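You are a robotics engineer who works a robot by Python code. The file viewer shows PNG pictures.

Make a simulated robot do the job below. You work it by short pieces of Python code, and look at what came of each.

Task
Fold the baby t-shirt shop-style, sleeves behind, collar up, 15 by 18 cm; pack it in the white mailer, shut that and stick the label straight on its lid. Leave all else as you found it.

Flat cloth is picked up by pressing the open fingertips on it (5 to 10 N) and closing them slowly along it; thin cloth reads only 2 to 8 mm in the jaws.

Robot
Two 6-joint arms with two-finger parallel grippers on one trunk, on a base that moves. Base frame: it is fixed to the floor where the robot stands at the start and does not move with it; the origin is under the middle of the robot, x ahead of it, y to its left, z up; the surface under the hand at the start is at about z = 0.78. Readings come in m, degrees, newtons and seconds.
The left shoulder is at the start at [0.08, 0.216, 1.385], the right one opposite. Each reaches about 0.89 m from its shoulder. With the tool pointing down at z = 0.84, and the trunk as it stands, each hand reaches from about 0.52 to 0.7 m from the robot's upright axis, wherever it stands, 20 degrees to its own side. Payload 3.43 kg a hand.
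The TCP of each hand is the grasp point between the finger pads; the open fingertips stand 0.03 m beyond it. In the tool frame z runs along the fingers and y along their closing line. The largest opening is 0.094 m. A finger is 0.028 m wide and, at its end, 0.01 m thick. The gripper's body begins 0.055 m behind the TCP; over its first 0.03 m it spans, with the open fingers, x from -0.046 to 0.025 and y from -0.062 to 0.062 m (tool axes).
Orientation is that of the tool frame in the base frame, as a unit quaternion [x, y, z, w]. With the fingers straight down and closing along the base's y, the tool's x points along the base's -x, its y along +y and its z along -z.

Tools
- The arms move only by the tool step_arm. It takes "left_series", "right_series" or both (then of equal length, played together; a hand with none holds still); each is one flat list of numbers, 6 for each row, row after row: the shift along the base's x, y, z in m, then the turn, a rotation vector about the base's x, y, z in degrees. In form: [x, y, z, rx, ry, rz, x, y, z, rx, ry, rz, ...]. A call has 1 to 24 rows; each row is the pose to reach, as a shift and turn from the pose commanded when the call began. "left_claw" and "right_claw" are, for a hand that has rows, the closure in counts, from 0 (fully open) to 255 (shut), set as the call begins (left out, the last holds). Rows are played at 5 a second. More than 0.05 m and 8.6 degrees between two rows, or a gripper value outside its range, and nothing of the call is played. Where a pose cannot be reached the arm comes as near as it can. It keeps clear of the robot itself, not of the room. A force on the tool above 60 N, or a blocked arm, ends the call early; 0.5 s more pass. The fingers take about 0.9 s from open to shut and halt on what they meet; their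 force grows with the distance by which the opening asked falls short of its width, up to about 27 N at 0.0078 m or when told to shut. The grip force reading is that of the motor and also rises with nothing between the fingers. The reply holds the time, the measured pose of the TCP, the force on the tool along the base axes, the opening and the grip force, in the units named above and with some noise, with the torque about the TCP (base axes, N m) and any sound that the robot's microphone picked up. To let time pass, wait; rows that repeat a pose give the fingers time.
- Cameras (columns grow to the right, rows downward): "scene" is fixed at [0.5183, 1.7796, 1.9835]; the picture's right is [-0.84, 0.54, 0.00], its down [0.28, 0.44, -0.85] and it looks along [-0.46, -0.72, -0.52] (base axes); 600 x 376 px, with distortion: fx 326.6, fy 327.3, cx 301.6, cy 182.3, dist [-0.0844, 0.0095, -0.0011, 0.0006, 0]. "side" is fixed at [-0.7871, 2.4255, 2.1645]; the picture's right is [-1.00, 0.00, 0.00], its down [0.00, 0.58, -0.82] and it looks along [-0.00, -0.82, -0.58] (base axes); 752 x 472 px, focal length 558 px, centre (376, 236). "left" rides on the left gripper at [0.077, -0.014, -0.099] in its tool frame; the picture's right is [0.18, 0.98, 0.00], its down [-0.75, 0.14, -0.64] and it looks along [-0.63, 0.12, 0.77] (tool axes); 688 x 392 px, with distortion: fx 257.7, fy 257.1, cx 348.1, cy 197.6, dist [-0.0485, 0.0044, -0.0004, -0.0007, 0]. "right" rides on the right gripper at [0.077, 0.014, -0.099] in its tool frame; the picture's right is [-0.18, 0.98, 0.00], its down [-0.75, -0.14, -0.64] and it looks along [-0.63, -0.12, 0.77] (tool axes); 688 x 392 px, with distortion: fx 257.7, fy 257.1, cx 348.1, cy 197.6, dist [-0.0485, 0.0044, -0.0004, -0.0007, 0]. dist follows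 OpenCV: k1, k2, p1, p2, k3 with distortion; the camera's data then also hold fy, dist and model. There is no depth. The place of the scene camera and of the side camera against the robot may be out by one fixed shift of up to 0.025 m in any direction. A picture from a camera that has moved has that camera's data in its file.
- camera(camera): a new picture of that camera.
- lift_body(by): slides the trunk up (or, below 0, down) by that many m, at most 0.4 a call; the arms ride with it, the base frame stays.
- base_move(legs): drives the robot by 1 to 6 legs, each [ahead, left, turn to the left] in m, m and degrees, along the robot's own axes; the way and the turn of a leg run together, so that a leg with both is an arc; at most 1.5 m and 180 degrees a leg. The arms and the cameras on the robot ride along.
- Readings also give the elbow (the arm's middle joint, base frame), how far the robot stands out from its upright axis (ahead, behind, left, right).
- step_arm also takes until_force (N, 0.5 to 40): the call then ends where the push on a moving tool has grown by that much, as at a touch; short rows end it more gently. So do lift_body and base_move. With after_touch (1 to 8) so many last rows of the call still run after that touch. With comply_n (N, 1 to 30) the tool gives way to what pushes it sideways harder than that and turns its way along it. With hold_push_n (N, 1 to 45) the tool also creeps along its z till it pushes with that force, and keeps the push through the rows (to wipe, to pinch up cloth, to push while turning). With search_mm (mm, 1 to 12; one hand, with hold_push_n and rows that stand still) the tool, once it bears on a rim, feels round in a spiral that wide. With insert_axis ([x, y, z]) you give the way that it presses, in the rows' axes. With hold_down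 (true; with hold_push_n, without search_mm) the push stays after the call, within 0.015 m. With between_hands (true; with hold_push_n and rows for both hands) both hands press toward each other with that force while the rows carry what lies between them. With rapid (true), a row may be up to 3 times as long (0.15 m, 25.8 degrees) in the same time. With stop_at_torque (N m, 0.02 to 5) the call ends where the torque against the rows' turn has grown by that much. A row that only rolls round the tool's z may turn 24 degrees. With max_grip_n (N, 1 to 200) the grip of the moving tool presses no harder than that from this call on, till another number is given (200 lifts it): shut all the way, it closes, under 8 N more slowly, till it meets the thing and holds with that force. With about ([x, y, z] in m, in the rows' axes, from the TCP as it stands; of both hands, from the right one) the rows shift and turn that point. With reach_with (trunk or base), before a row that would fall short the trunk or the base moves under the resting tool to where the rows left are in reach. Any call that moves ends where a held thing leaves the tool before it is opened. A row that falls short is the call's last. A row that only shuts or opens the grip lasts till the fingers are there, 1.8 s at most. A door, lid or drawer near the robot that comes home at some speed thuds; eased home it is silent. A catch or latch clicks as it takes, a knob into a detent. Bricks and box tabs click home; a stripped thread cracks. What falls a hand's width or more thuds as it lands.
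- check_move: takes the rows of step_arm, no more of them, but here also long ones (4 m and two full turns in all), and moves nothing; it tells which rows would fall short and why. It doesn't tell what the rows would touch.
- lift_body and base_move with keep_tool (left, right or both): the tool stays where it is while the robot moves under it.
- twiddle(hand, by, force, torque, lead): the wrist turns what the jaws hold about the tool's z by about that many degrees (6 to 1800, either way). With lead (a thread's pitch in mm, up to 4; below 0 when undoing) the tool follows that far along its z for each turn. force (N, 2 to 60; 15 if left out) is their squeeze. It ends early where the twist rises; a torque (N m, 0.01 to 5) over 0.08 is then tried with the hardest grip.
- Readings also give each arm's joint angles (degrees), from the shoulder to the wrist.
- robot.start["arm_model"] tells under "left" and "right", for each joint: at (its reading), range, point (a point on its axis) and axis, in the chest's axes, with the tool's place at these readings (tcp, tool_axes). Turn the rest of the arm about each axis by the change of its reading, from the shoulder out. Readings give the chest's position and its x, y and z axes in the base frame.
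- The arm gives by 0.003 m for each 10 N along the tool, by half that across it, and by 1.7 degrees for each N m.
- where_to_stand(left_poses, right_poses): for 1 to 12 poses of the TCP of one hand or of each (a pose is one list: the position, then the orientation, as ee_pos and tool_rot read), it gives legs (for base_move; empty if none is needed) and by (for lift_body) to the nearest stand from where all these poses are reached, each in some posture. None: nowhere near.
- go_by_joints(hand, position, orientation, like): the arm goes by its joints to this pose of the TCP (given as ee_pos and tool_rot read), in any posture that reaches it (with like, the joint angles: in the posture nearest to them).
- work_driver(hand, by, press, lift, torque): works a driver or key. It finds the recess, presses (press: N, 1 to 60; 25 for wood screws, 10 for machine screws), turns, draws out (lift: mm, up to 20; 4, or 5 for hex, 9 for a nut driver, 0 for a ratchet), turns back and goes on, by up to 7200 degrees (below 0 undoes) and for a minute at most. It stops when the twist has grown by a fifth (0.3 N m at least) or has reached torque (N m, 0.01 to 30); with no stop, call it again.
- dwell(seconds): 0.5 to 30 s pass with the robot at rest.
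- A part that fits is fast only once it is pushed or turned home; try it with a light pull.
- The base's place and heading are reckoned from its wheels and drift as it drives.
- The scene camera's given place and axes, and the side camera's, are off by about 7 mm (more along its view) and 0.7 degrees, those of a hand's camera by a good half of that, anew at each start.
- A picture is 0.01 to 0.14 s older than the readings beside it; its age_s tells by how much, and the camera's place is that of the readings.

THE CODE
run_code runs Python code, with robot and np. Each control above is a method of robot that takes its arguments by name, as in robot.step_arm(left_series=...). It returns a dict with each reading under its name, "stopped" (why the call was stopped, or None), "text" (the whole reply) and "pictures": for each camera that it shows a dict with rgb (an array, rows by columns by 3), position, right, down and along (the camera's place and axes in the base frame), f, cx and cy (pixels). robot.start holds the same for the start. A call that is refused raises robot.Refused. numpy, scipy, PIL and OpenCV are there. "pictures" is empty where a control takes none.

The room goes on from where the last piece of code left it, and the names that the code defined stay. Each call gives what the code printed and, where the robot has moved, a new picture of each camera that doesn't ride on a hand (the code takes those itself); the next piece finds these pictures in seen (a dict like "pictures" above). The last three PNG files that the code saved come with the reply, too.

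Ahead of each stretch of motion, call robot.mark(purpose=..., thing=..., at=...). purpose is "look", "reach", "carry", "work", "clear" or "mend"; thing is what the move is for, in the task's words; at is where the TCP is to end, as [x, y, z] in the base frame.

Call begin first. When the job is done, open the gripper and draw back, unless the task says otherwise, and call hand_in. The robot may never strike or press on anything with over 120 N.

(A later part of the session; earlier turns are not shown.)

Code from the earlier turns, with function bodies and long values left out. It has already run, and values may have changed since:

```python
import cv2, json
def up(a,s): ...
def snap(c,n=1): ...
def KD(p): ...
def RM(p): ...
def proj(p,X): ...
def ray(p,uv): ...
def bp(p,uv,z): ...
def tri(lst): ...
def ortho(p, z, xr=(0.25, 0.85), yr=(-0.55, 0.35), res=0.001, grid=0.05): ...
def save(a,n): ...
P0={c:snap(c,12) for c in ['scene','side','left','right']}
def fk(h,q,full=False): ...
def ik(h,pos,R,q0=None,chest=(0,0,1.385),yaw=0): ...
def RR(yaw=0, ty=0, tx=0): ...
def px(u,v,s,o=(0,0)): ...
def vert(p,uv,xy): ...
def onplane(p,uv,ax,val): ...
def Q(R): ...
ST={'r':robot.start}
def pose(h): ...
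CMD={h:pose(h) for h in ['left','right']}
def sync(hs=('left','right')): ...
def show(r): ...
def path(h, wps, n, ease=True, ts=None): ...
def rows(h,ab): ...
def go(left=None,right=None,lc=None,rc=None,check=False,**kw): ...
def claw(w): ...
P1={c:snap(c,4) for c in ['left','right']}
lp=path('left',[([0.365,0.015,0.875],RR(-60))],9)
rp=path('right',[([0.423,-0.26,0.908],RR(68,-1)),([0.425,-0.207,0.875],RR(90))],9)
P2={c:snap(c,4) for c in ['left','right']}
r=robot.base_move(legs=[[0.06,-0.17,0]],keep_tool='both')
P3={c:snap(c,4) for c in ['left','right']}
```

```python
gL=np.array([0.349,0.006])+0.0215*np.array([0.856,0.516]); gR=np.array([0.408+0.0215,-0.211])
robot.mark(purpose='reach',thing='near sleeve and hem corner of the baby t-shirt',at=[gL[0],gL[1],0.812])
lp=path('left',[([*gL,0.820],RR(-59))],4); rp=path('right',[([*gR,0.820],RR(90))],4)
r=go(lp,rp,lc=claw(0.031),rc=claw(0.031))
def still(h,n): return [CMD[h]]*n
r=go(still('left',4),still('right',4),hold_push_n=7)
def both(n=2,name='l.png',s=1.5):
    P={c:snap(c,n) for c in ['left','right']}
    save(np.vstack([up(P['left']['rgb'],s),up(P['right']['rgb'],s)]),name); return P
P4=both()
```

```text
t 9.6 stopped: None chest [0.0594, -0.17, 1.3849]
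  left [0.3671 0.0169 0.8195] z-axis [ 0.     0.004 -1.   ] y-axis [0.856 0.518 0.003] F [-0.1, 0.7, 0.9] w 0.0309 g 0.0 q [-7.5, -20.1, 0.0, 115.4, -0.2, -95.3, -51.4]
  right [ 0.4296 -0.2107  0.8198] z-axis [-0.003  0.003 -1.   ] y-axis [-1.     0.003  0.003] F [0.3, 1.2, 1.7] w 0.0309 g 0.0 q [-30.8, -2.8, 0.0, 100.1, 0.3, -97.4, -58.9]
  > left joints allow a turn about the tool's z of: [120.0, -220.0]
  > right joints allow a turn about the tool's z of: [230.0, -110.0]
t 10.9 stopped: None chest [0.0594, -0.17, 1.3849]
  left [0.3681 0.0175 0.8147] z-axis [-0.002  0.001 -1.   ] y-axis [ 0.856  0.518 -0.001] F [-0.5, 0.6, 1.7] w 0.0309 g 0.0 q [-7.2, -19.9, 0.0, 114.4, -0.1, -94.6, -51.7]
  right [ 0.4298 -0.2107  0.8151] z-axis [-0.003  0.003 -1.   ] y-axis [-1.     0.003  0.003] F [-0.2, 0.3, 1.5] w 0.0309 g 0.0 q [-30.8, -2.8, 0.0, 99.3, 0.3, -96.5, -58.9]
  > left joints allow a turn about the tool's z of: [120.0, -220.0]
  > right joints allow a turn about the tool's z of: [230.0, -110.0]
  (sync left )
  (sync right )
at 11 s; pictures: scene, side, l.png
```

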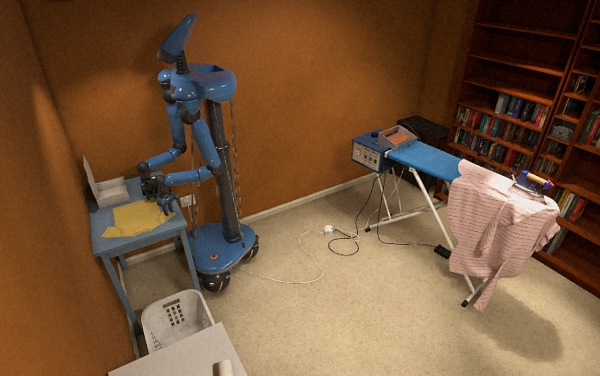

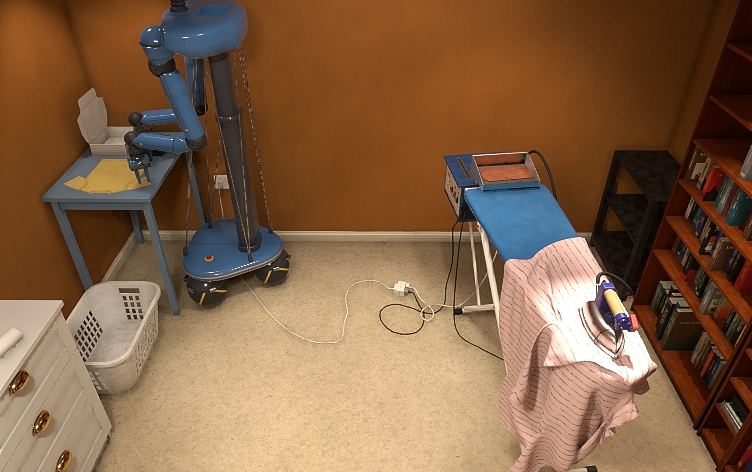

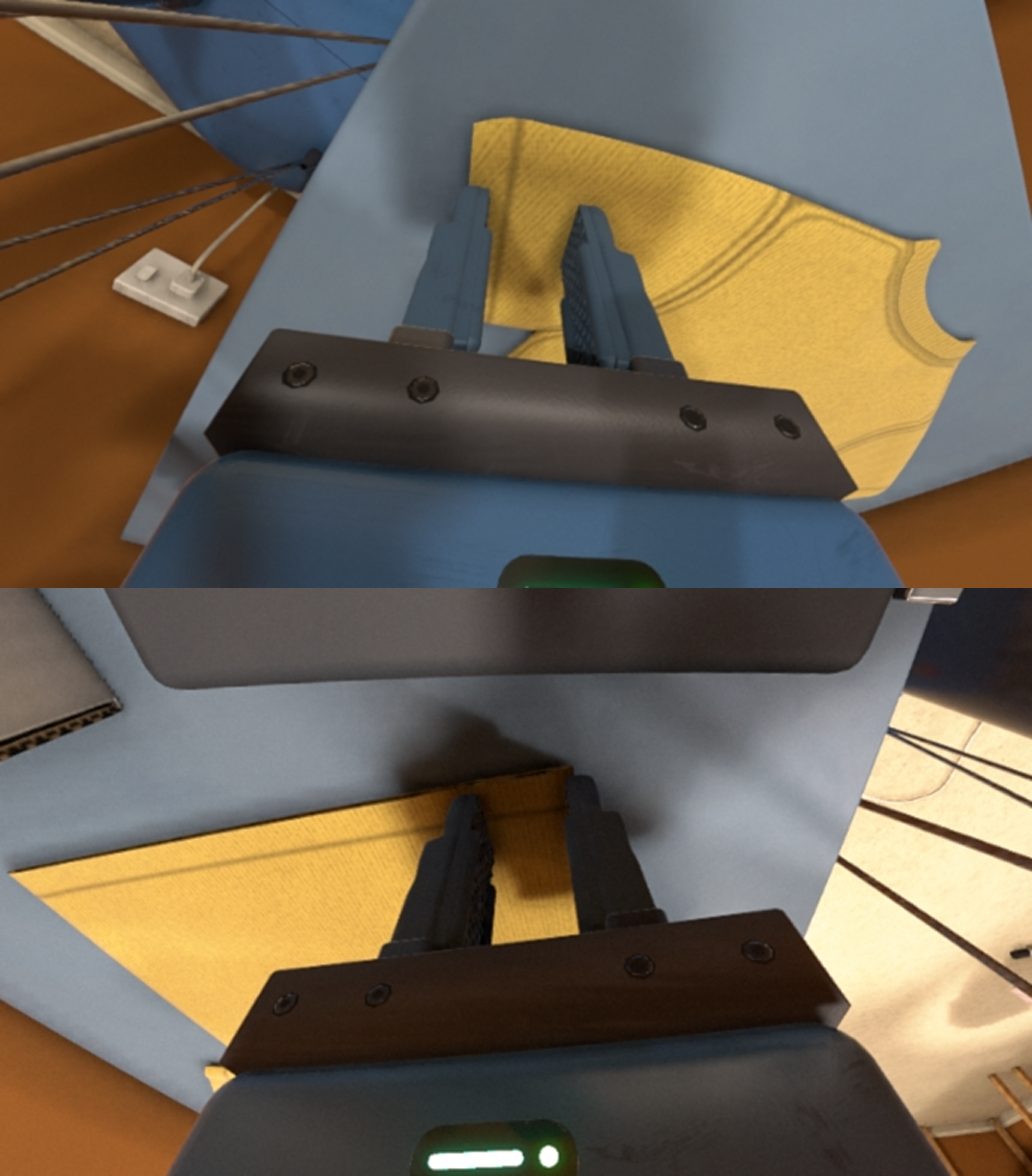

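```python
def tips_overlay(h,p,s=6,box=(270,90,440,240)):
    pos,R=pose(h); w=ST['r'][h+'_grip_width']
    im=up(p['rgb'][box[1]:box[3],box[0]:box[2]],s).copy()
    im=np.clip((im/255.)**0.6*255,0,255).astype(np.uint8)
    for sg in (-1,1):
        pts=[pos+R@np.array([x,sg*(w/2+t),0.03]) for x,t in [(0.014,0),(0.014,0.01),(-0.014,0.01),(-0.014,0)]]
        uv=(proj(p,pts)-box[:2]+.5)*s-.5
        cv2.polylines(im,[uv.round().astype(np.int32)],True,(255,0,0),1)
    return im
P4={c:snap(c,8) for c in ['left','right']}
save(np.hstack([tips_overlay('left',P4['left'],5),tips_overlay('right',P4['right'],5)]),'l.png')
for h in ['left','right']:
    pos,R=pose(h); p=P4[h]; print(h,R.T@(p['position']-pos),(RM(p)@R).round(3))
```

```text
left [ 0.0769 -0.0137 -0.1002] [[ 0.184  0.983 -0.001]
 [-0.754  0.14  -0.642]
 [-0.631  0.119  0.767]]
right [ 0.0773  0.0148 -0.0993] [[-0.184  0.983 -0.002]
 [-0.753 -0.142 -0.642]
 [-0.632 -0.117  0.766]]
at 11 s; pictures: l.png
```

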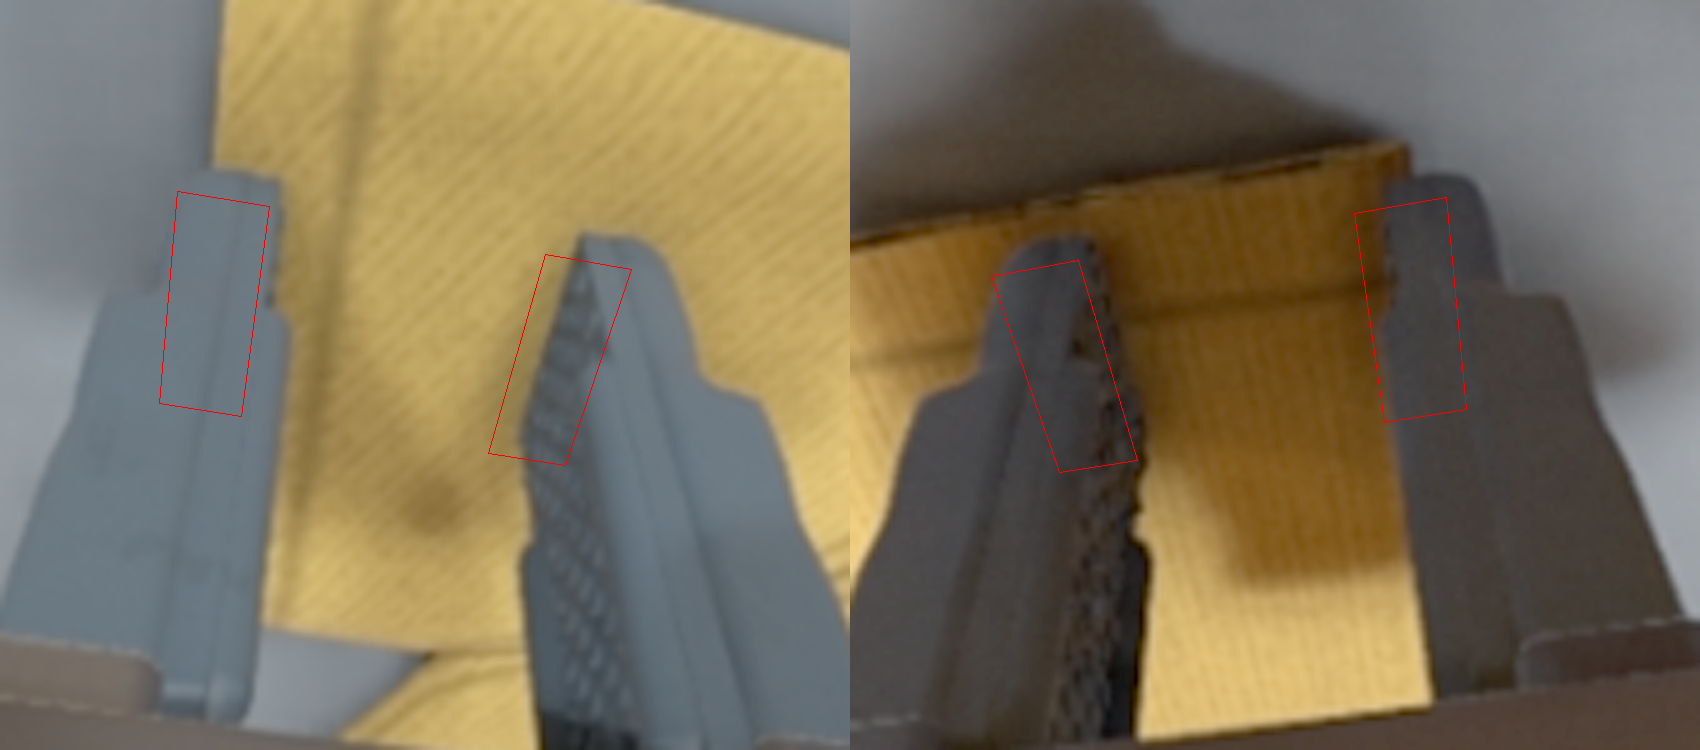

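```python
p,R=CMD['right']; rp=[(p+[0.003,0,0],R)]*8
r=go(still('left',8),rp,hold_push_n=7)
P4=both()
```

```text
t 12.6 stopped: None chest [0.0584, -0.1702, 1.3849]
  left [0.3679 0.0174 0.8126] z-axis [ 0.001  0.002 -1.   ] y-axis [0.856 0.518 0.002] F [0.2, 1.4, 7.0] w 0.031 g 0.0 q [-7.2, -19.8, 0.0, 114.0, -0.1, -94.2, -51.8]
  right [ 0.4325 -0.2111  0.8128] z-axis [ 0.     0.003 -1.   ] y-axis [-1.     0.003  0.   ] F [-1.6, -0.2, 6.4] w 0.0307 g 0.1 q [-30.6, -2.5, 0.0, 98.4, 0.1, -95.9, -59.1]
  > left joints allow a turn about the tool's z of: [120.0, -220.0]
  > right joints allow a turn about the tool's z of: [230.0, -110.0]
  (sync left )
  (sync right )
at 13 s; pictures: scene, side, l.png
```

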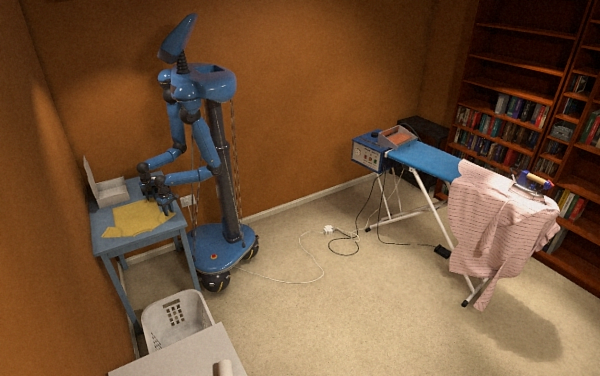

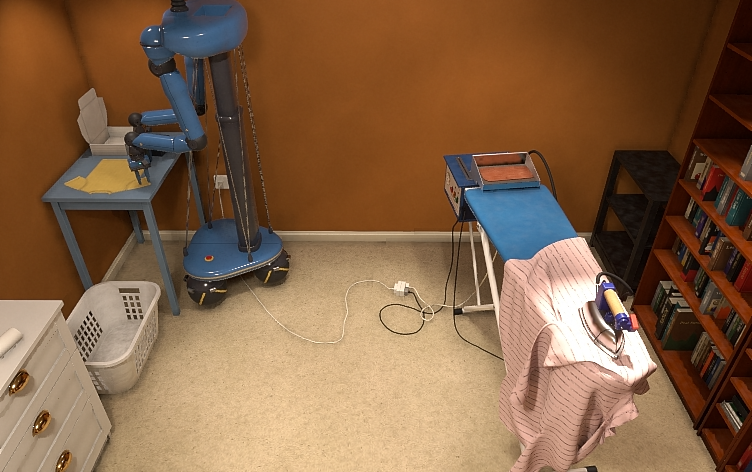

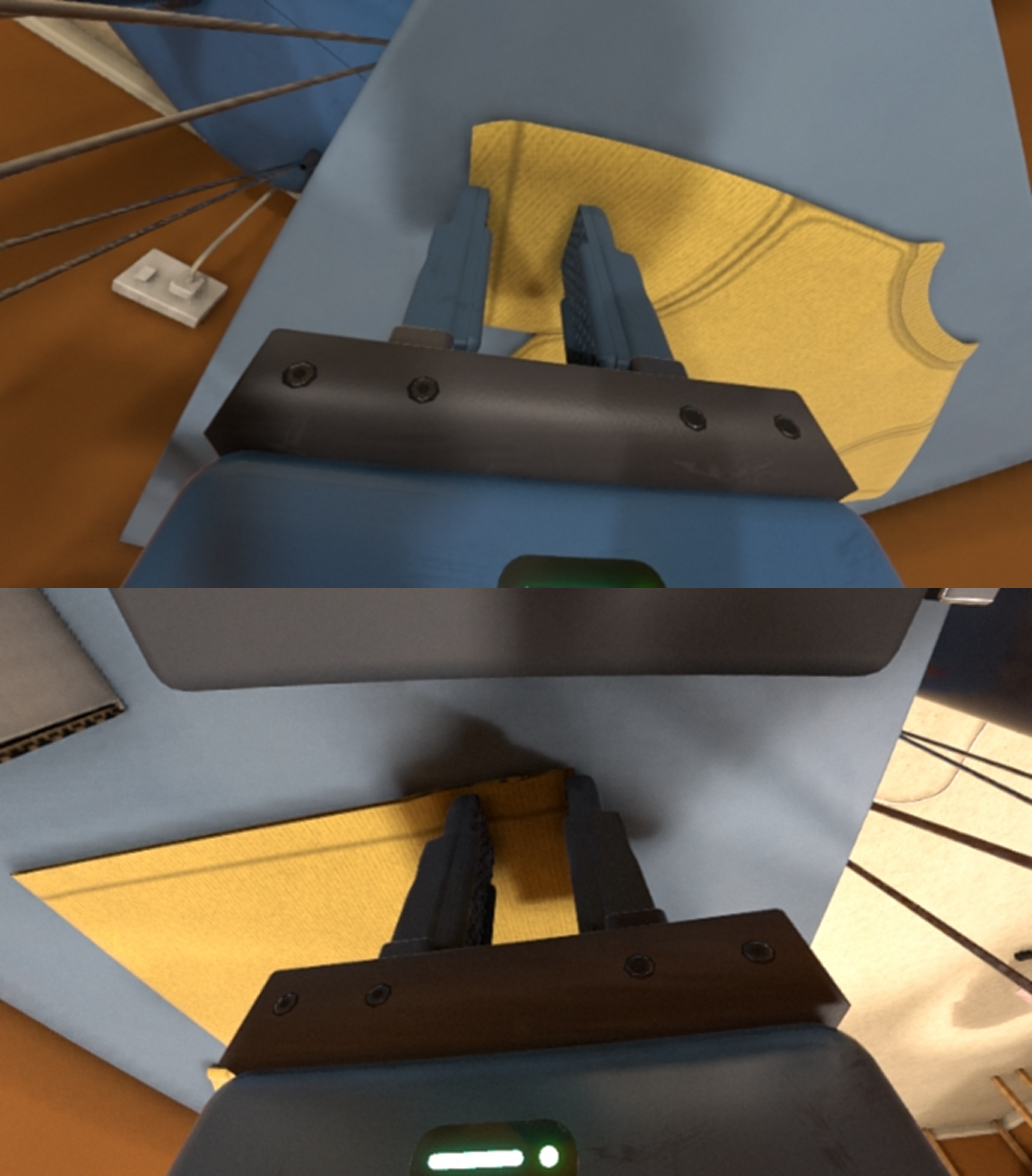

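```python
robot.mark(purpose='work',thing='pinch the near edge of the baby t-shirt',at=list(CMD['left'][0]))
r=go(still('left',8),still('right',8),lc=255,rc=255,hold_push_n=7,max_grip_n=7.5)
P5=both()
```

```text
t 16.2 stopped: None chest [0.0584, -0.1702, 1.3849]
  left [0.3673 0.0167 0.8127] z-axis [ 0.002 -0.001 -1.   ] y-axis [0.856 0.518 0.001] F [-0.1, 1.1, 6.9] w 0.005 g 6.4 q [-7.3, -20.0, 0.0, 114.1, 0.0, -94.0, -51.6]
  right [ 0.4334 -0.2108  0.8128] z-axis [-0.     0.006 -1.   ] y-axis [-1.    -0.003 -0.   ] F [0.2, 0.6, 7.0] w 0.0046 g 9.1 q [-30.5, -2.3, 0.0, 98.3, 0.2, -95.9, -59.6]
  > left joints allow a turn about the tool's z of: [120.0, -220.0]
  > right joints allow a turn about the tool's z of: [230.0, -110.0]
  (sync left )
  (sync right )
at 16 s; pictures: scene, side, l.png
```

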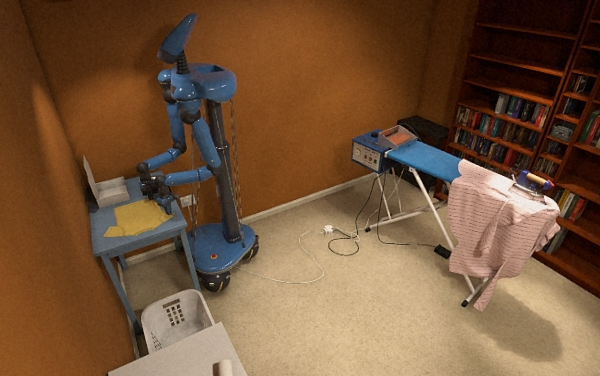

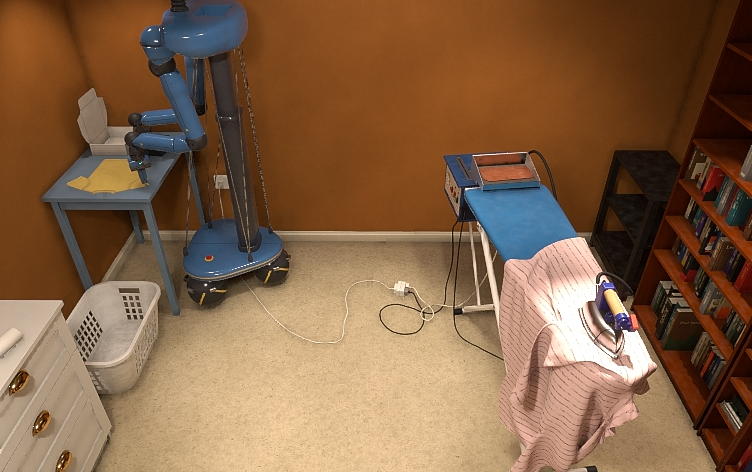

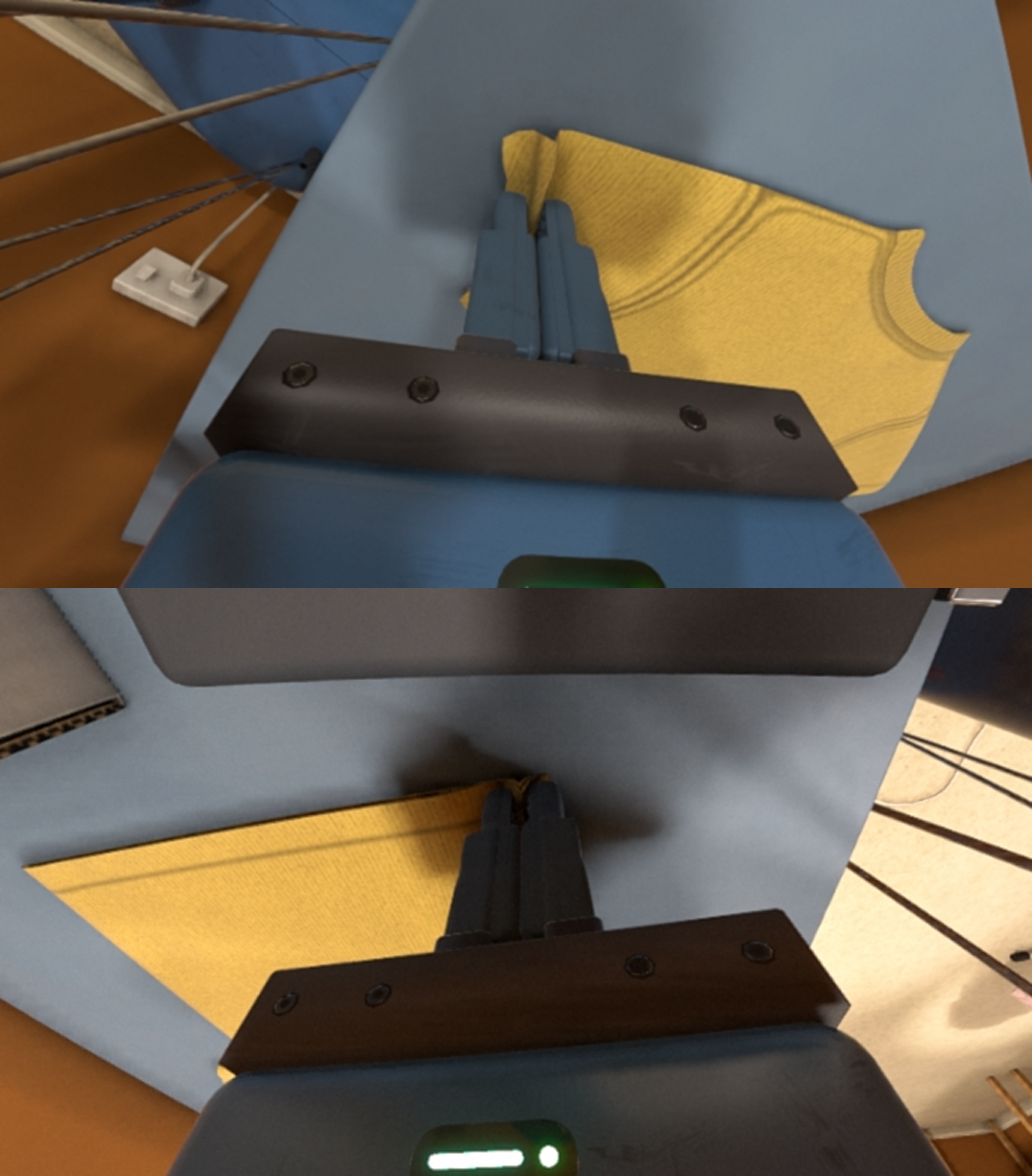

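```python
P5={c:snap(c,6) for c in ['left','right','side','scene']}
ZC=0.7825
save(np.hstack([ortho(P5[c],ZC,(0.28,0.8),(-0.28,0.17),0.0005) for c in ['left','right']]),'o1.png')
save(np.hstack([ortho(p,ZC,(0.28,0.8),(-0.32,0.17),0.001) for p in [P0['side'],P5['side'],P5['scene']]]),'o2.png')
```

```text
at 16 s; pictures: o1.png, o2.png
```

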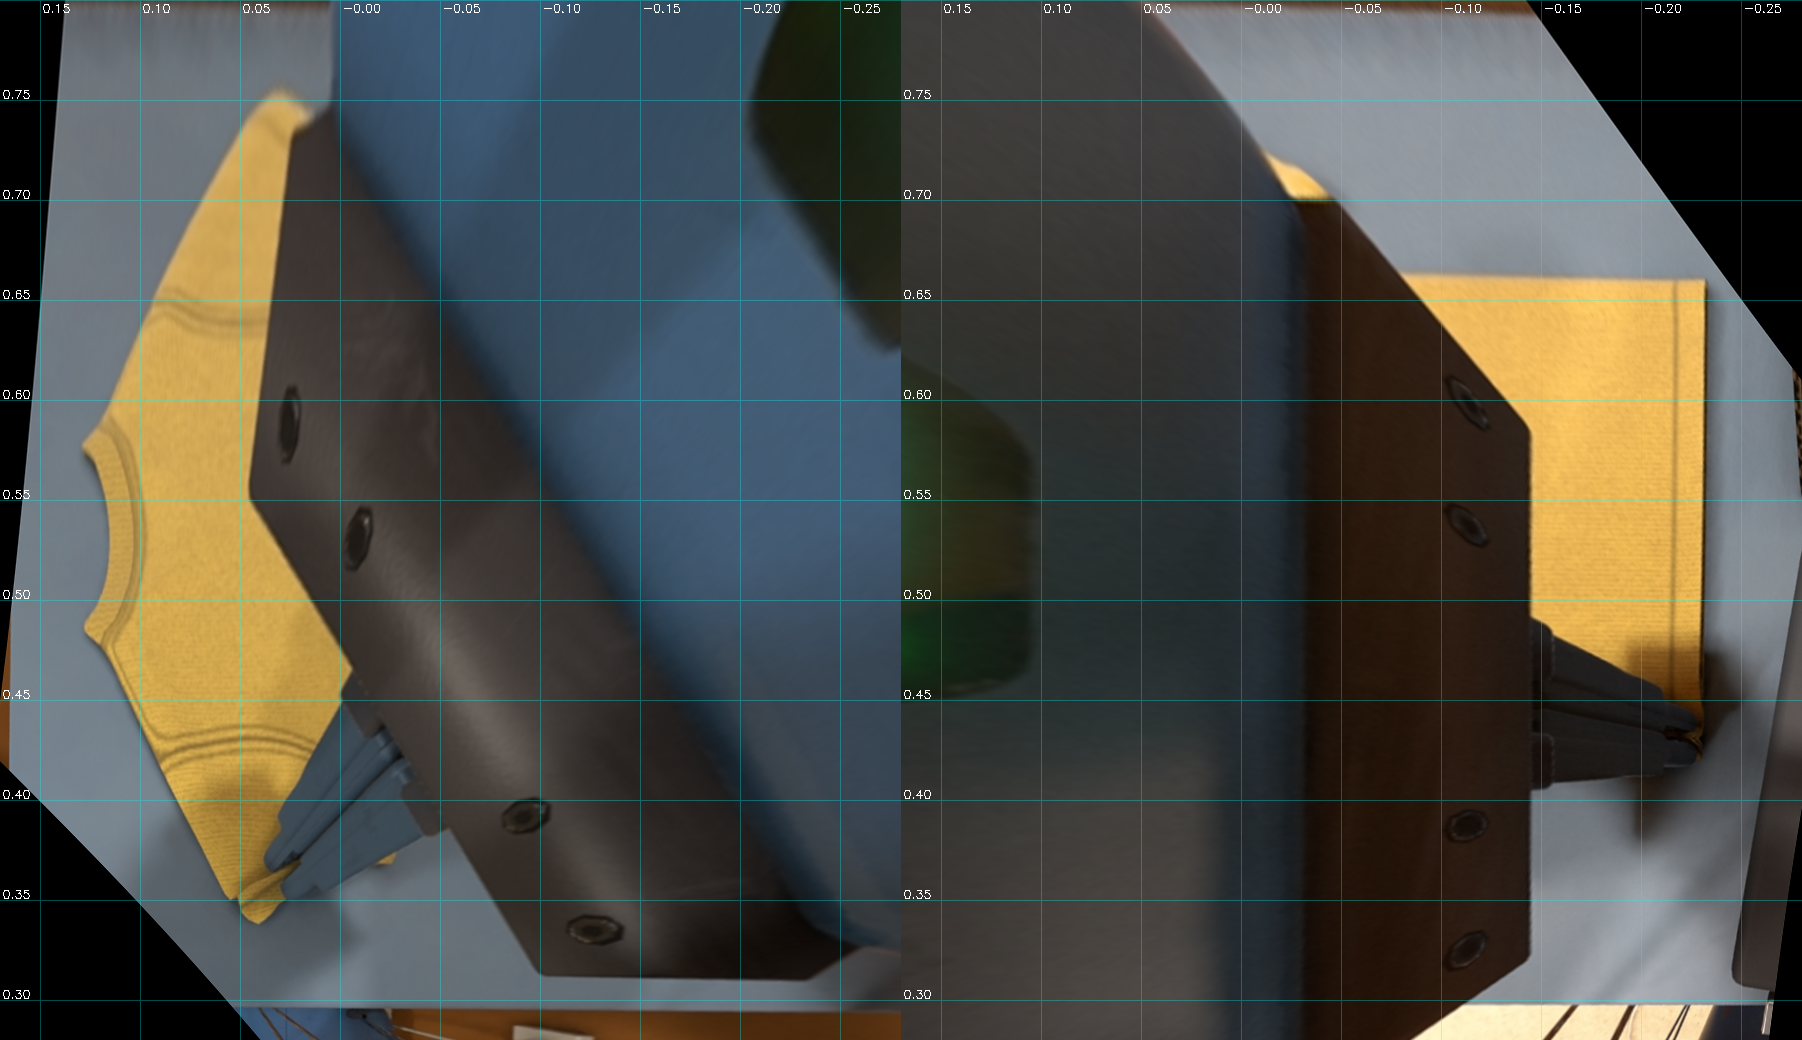

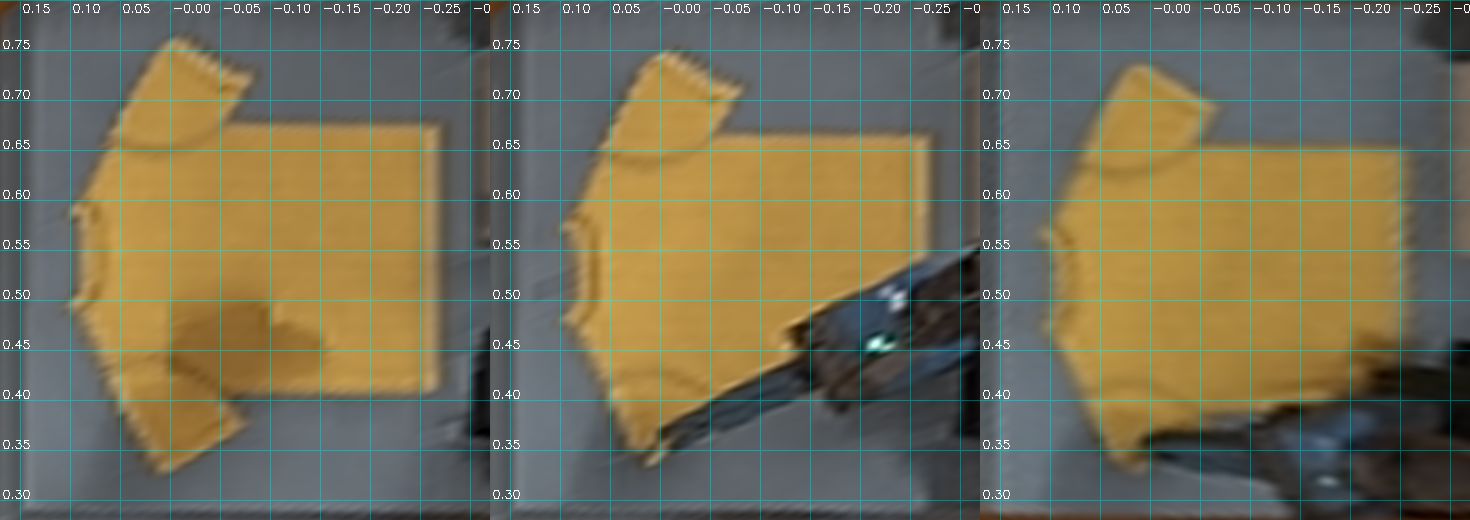

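```python
def T(tip,R): return (np.array(tip,float)-R[:,2]*0.03,R)
def tip(h): p,R=pose(h); return p+R[:,2]*0.03
robot.mark(purpose='work',thing='fold the near side and sleeve of the baby t-shirt in',at=[0.55,0.017,0.82])
yl,yr=0.0167,-0.2108
lw=[T([0.373,yl,ZC+0.014],RR(-60,0,2)),T([0.405,yl,ZC+0.050],RR(-72,0,12)),T([0.450,yl,ZC+0.080],RR(-88,3,18)),T([0.478,yl,ZC+0.078],RR(-98,6,16))]
rw=[T([0.435,yr,ZC+0.008],RR(90,0)),T([0.445,yr,ZC+0.020],RR(90,3)),T([0.462,yr,ZC+0.031],RR(90,8)),T([0.473,yr,ZC+0.034],RR(90,12))]
ts=[0.2,0.5,0.8,1]
lp=path('left',lw,14,ts=ts); rp=path('right',rw,14,ts=ts)
go(lp,rp,check=True)
r=go(lp,rp,lc=255,rc=255,max_grip_n=20)
P6=both()
def fixed(n=6,name='s.png'):
    C=snap('scene',n); S=snap('side',n)
    save(np.hstack([up(C['rgb'][150:255,80:190],8),up(S['rgb'][95:200,50:180],8)]),name); return C,S
_=fixed()
```

```text
left hand would fall short: row 13, 14 (row 13: joint 5 at its end (1 is at the shoulder); short by 0.008 m and 3.0 degrees; the last pose is in reach with the trunk moved by 0.05 m; with reach_with the robot looks for a place from which the rows are in reach)
t 19.3 stopped: None chest [0.0596, -0.1699, 1.3849]
  left [0.4675 0.0088 0.8868] z-axis [-0.072  0.294 -0.953] y-axis [ 0.996 -0.037 -0.087] F [-1.0, 0.5, -0.3] w 0.0042 g 17.0 q [-16.0, 0.9, 0.0, 106.5, -17.0, -115.2, -83.2]
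  right [ 0.4762 -0.211   0.8428] z-axis [-0.198 -0.007 -0.98 ] y-axis [-0.98   0.002  0.198] F [0.1, -0.5, 0.7] w 0.0042 g 15.3 q [-24.9, 9.5, 0.0, 89.0, 4.7, -108.9, -63.8]
  > left hand out of reach, approached as far as the arm can: row 13 (row 13: joint 5 at its end (1 is at the shoulder); short by 0.008 m and 3.0 degrees)
  > left joints allow a turn about the tool's z of: [80.0, -250.0]
  > right joints allow a turn about the tool's z of: [230.0, -100.0]
  (sync left )
at 19 s; pictures: scene, side, l.png, s.png
```

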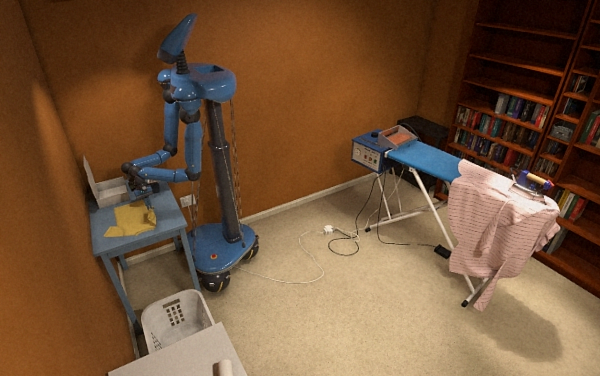

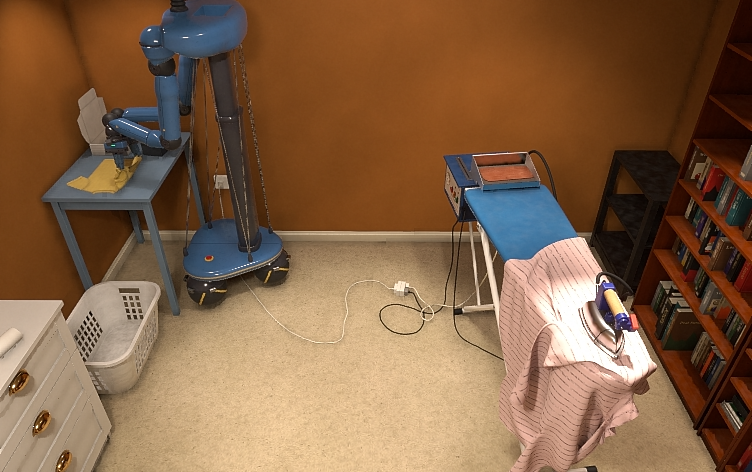

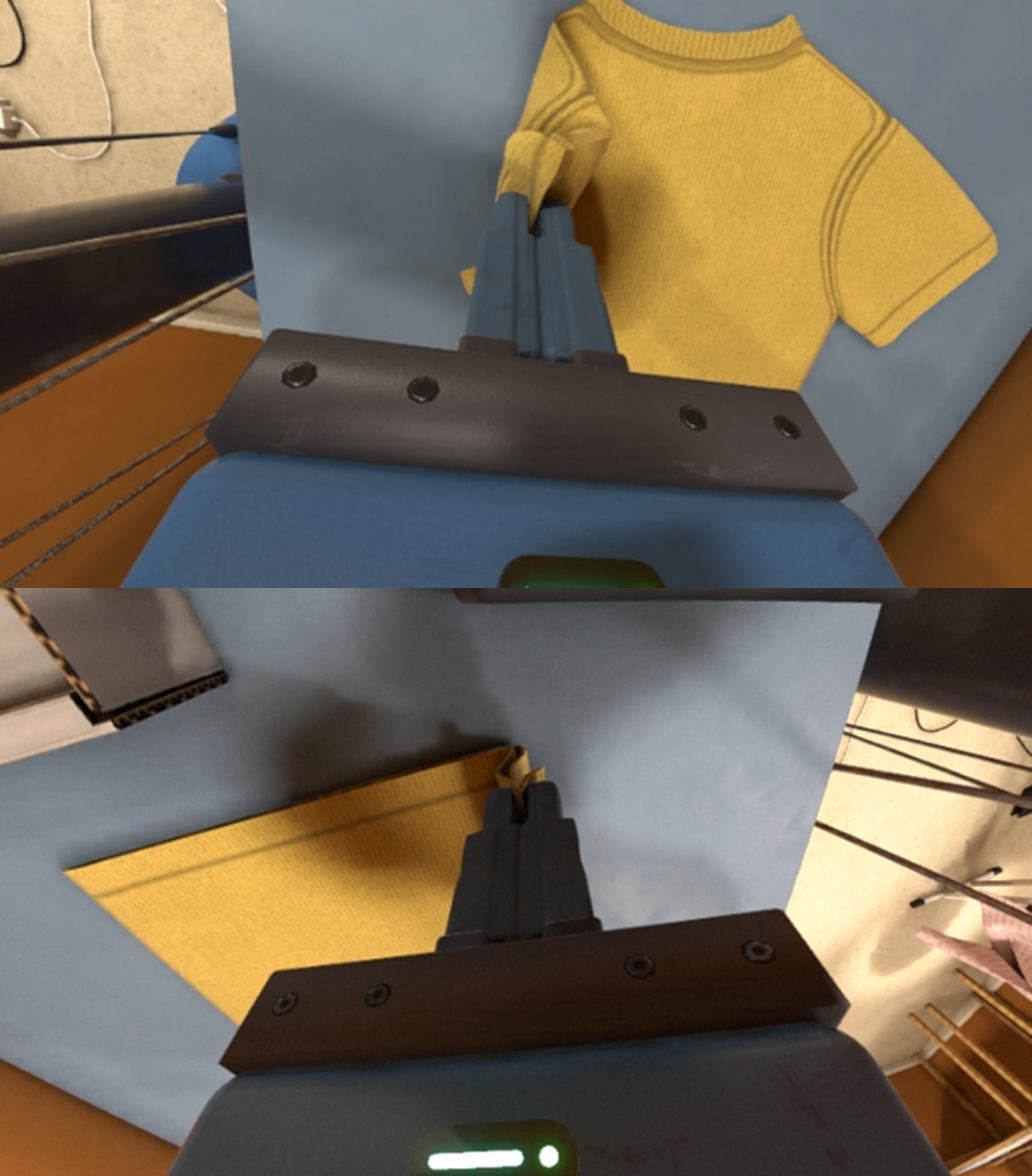

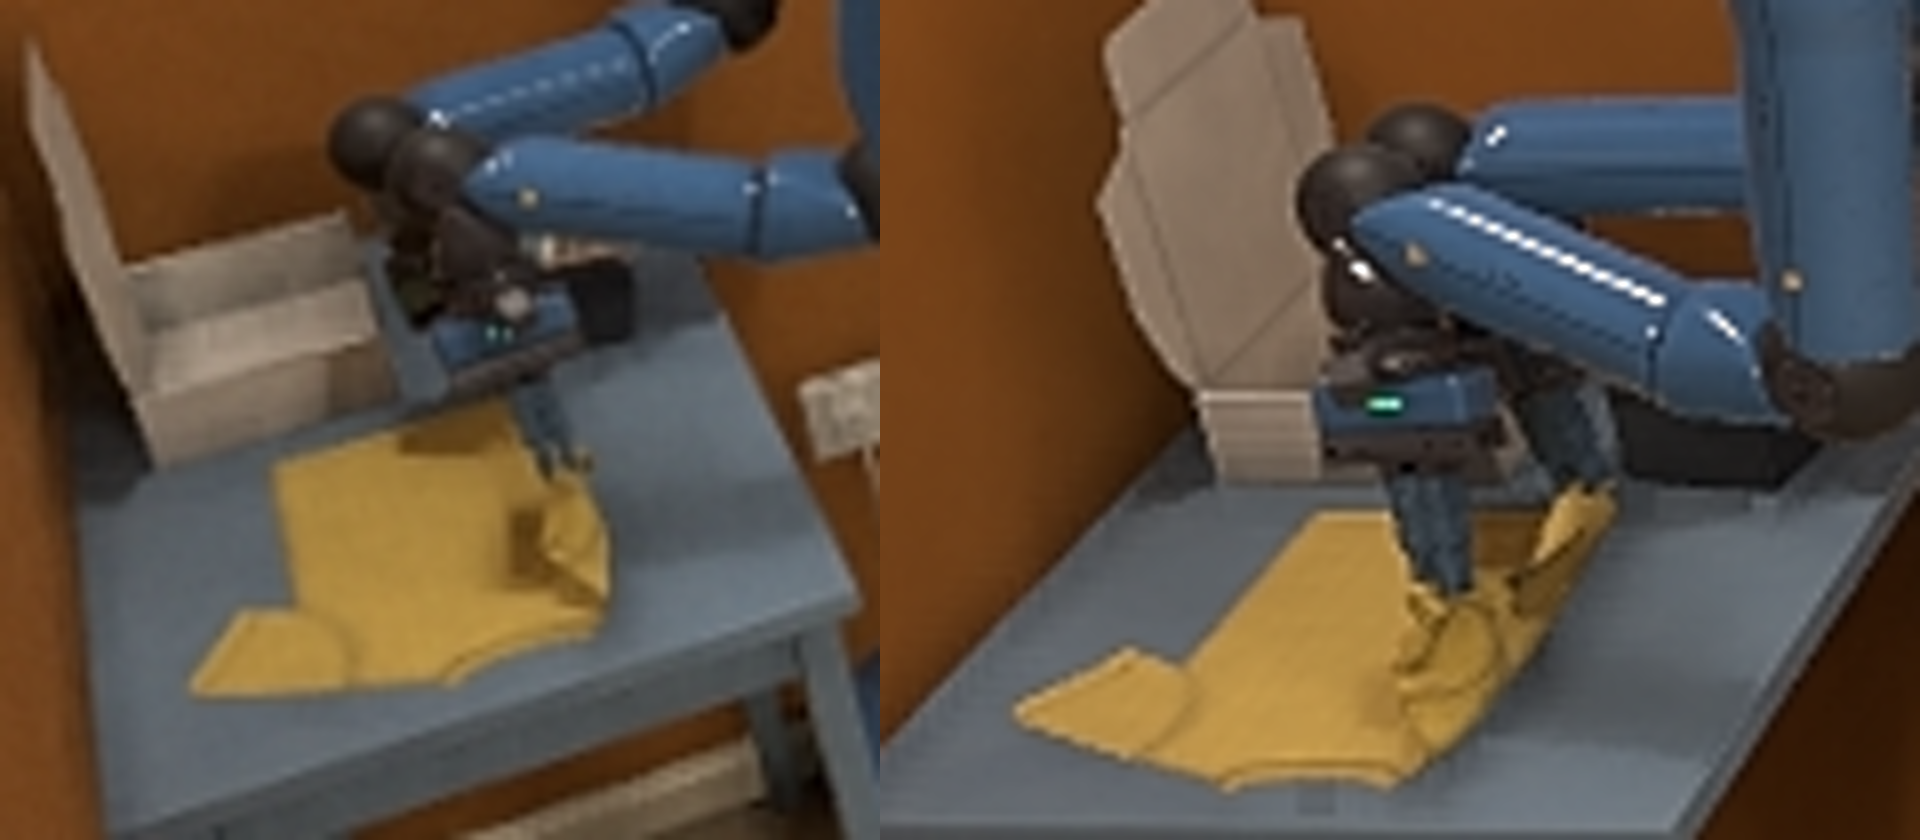

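```python
def chest(): return np.array(ST['r']['chest position'],float)
def qs(h,ab):
    q=np.array(ST['r'][h+'_joint angles'],float); out=[]
    for p,R in ab:
        q,e=ik(h,p,R,q,chest()); out.append((int(round(q[5])),int(round(q[3])),round(e,1)))
    return out
lw=[T([0.505,yl,ZC+0.058],RR(-107,7,11)),T([0.530,yl,ZC+0.032],RR(-116,13,4)),T([0.540,yl,ZC+0.014],RR(-120,18,0))]
rw=[T([0.478,yr,ZC+0.029],RR(90,17)),T([0.479,yr,ZC+0.020],RR(90,22)),T([0.477,yr,ZC+0.012],RR(90,24))]
ts=[0.38,0.75,1]
lp=path('left',lw,11,ts=ts); rp=path('right',rw,11,ts=ts)
print(qs('left',lp),qs('right',rp))
r=go(lp,rp)
P7=both()
_=fixed()
```

```text
[(-115, 105, 0.0), (-114, 103, 0.0), (-114, 101, 0.0), (-113, 98, 0.0), (-112, 94, 0.0), (-111, 90, 0.0), (-110, 85, 0.0), (-110, 81, 0.0), (-109, 77, 0.0), (-109, 73, 0.0), (-108, 71, 0.0)] [(-110, 87, 0.0), (-110, 86, 0.0), (-111, 84, 0.0), (-111, 83, 0.0), (-111, 80, 0.0), (-111, 78, 0.0), (-112, 76, 0.0), (-111, 73, 0.0), (-111, 72, 0.0), (-111, 71, 0.0), (-111, 70, 0.0)]
t 22.0 stopped: None chest [0.0599, -0.1699, 1.3849]
  left [0.5498 0.0168 0.8247] z-axis [-0.309 -0.003 -0.951] y-axis [ 0.826 -0.496 -0.266] F [0.3, 0.5, 0.8] w 0.004 g 16.8 q [-3.6, 19.7, 0.0, 70.4, 1.3, -108.1, -116.0]
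  right [ 0.4869 -0.2107  0.8191] z-axis [-0.396 -0.008 -0.918] y-axis [-0.918  0.003  0.396] F [1.9, -0.4, 1.7] w 0.0042 g 14.8 q [-22.3, 17.8, 0.0, 71.0, 8.8, -110.5, -66.1]
  > left joints allow a turn about the tool's z of: [50.0, -280.0]
  > right joints allow a turn about the tool's z of: [230.0, -100.0]
at 22 s; pictures: scene, side, l.png, s.png
```

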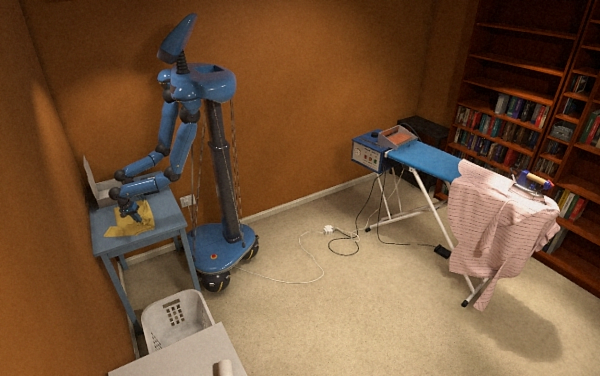

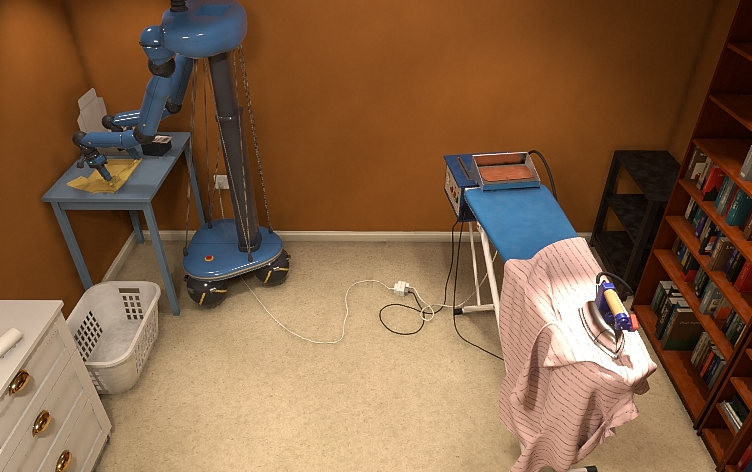

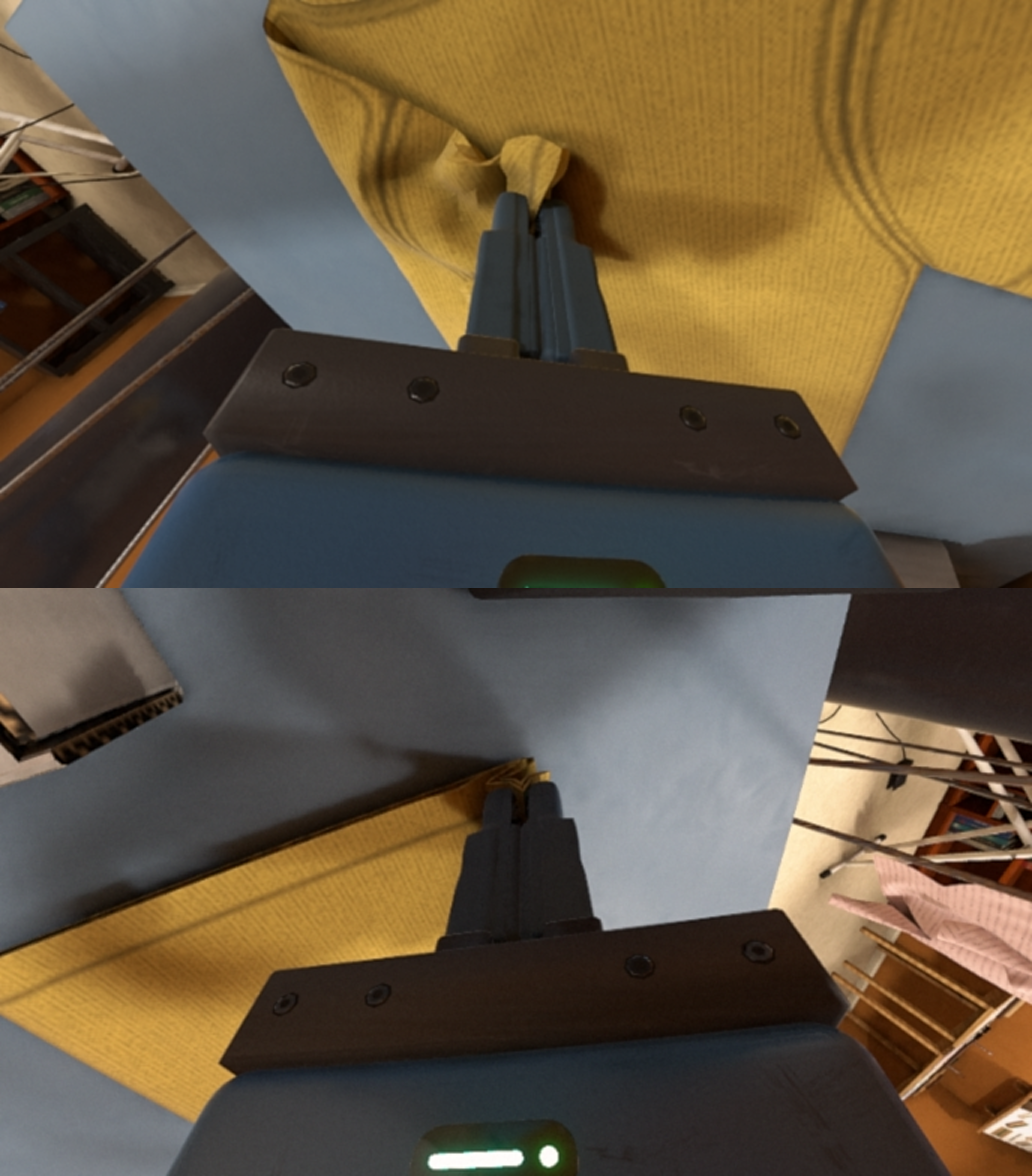

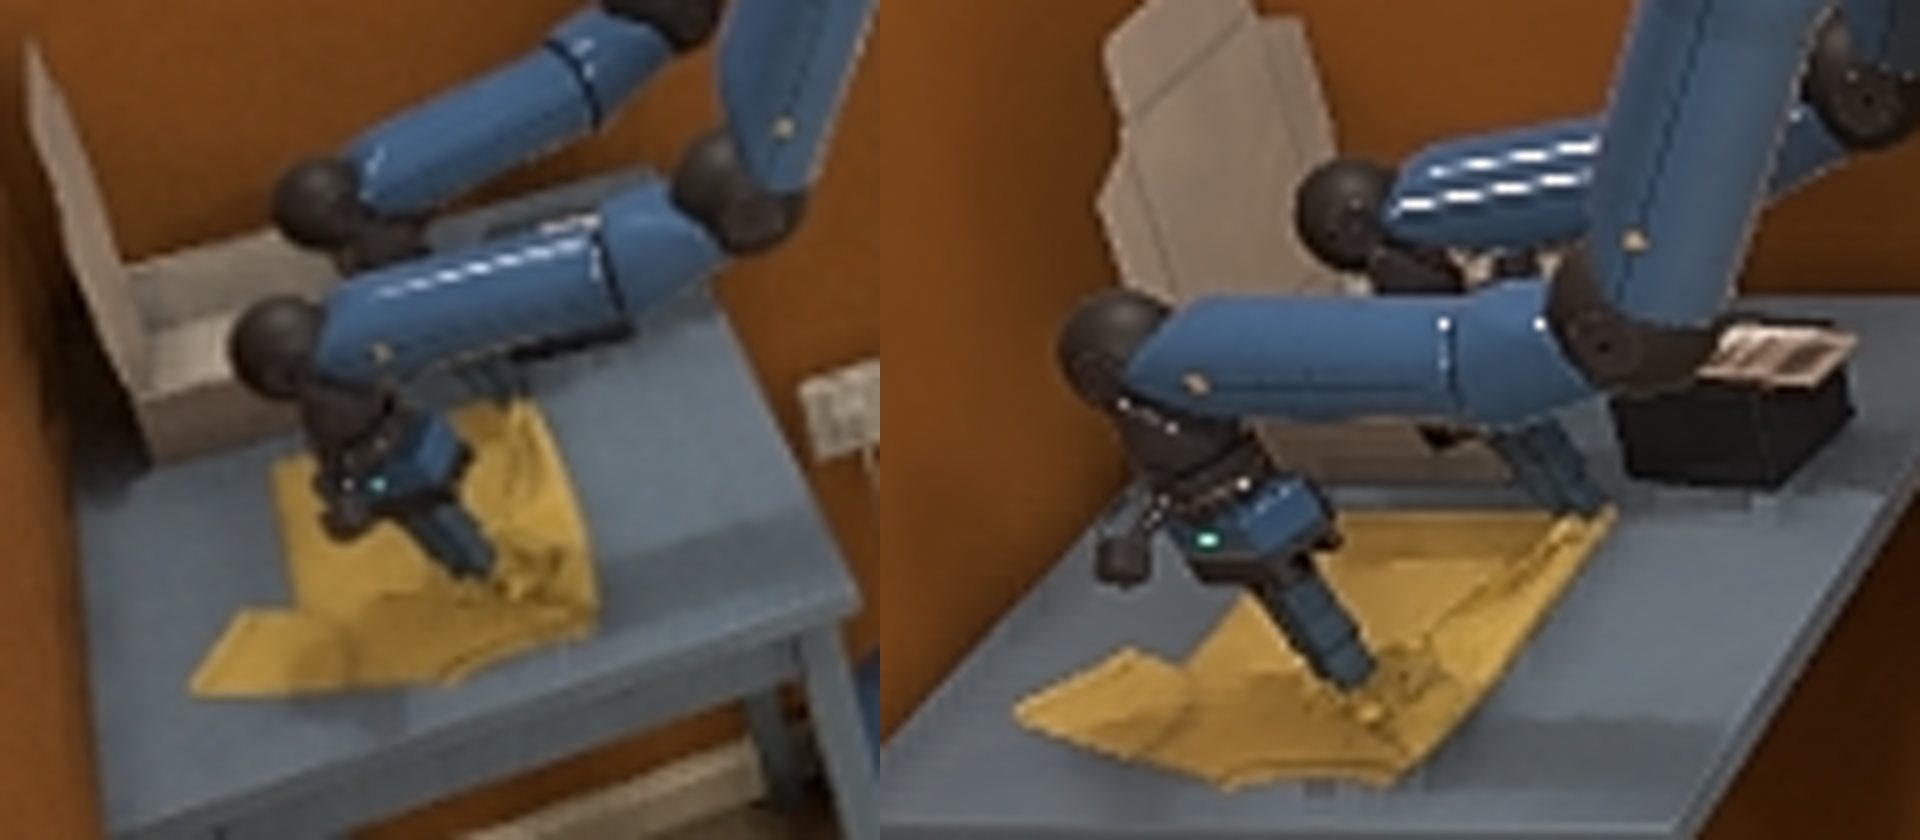

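```python
P7={c:snap(c,8) for c in ['left','right','side','scene']}
save(np.hstack([ortho(P7[c],ZC+0.001,(0.38,0.7),(-0.28,0.17),0.0005) for c in ['left','right']]),'o1.png')
save(np.hstack([ortho(p,ZC,(0.36,0.78),(-0.32,0.17),0.0007) for p in [P7['side'],P7['scene']]]),'o2.png')
def crop(p,box,s,g=0.7):
    im=up(p['rgb'][box[1]:box[3],box[0]:box[2]],s); return np.clip((im/255.)**g*255,0,255).astype(np.uint8)
save(np.hstack([crop(P7['right'],(300,95,400,175),8,0.55),crop(P7['left'],(230,40,430,200),4,0.8)]),'l.png')
```

```text
at 22 s; pictures: o1.png, o2.png, l.png
```

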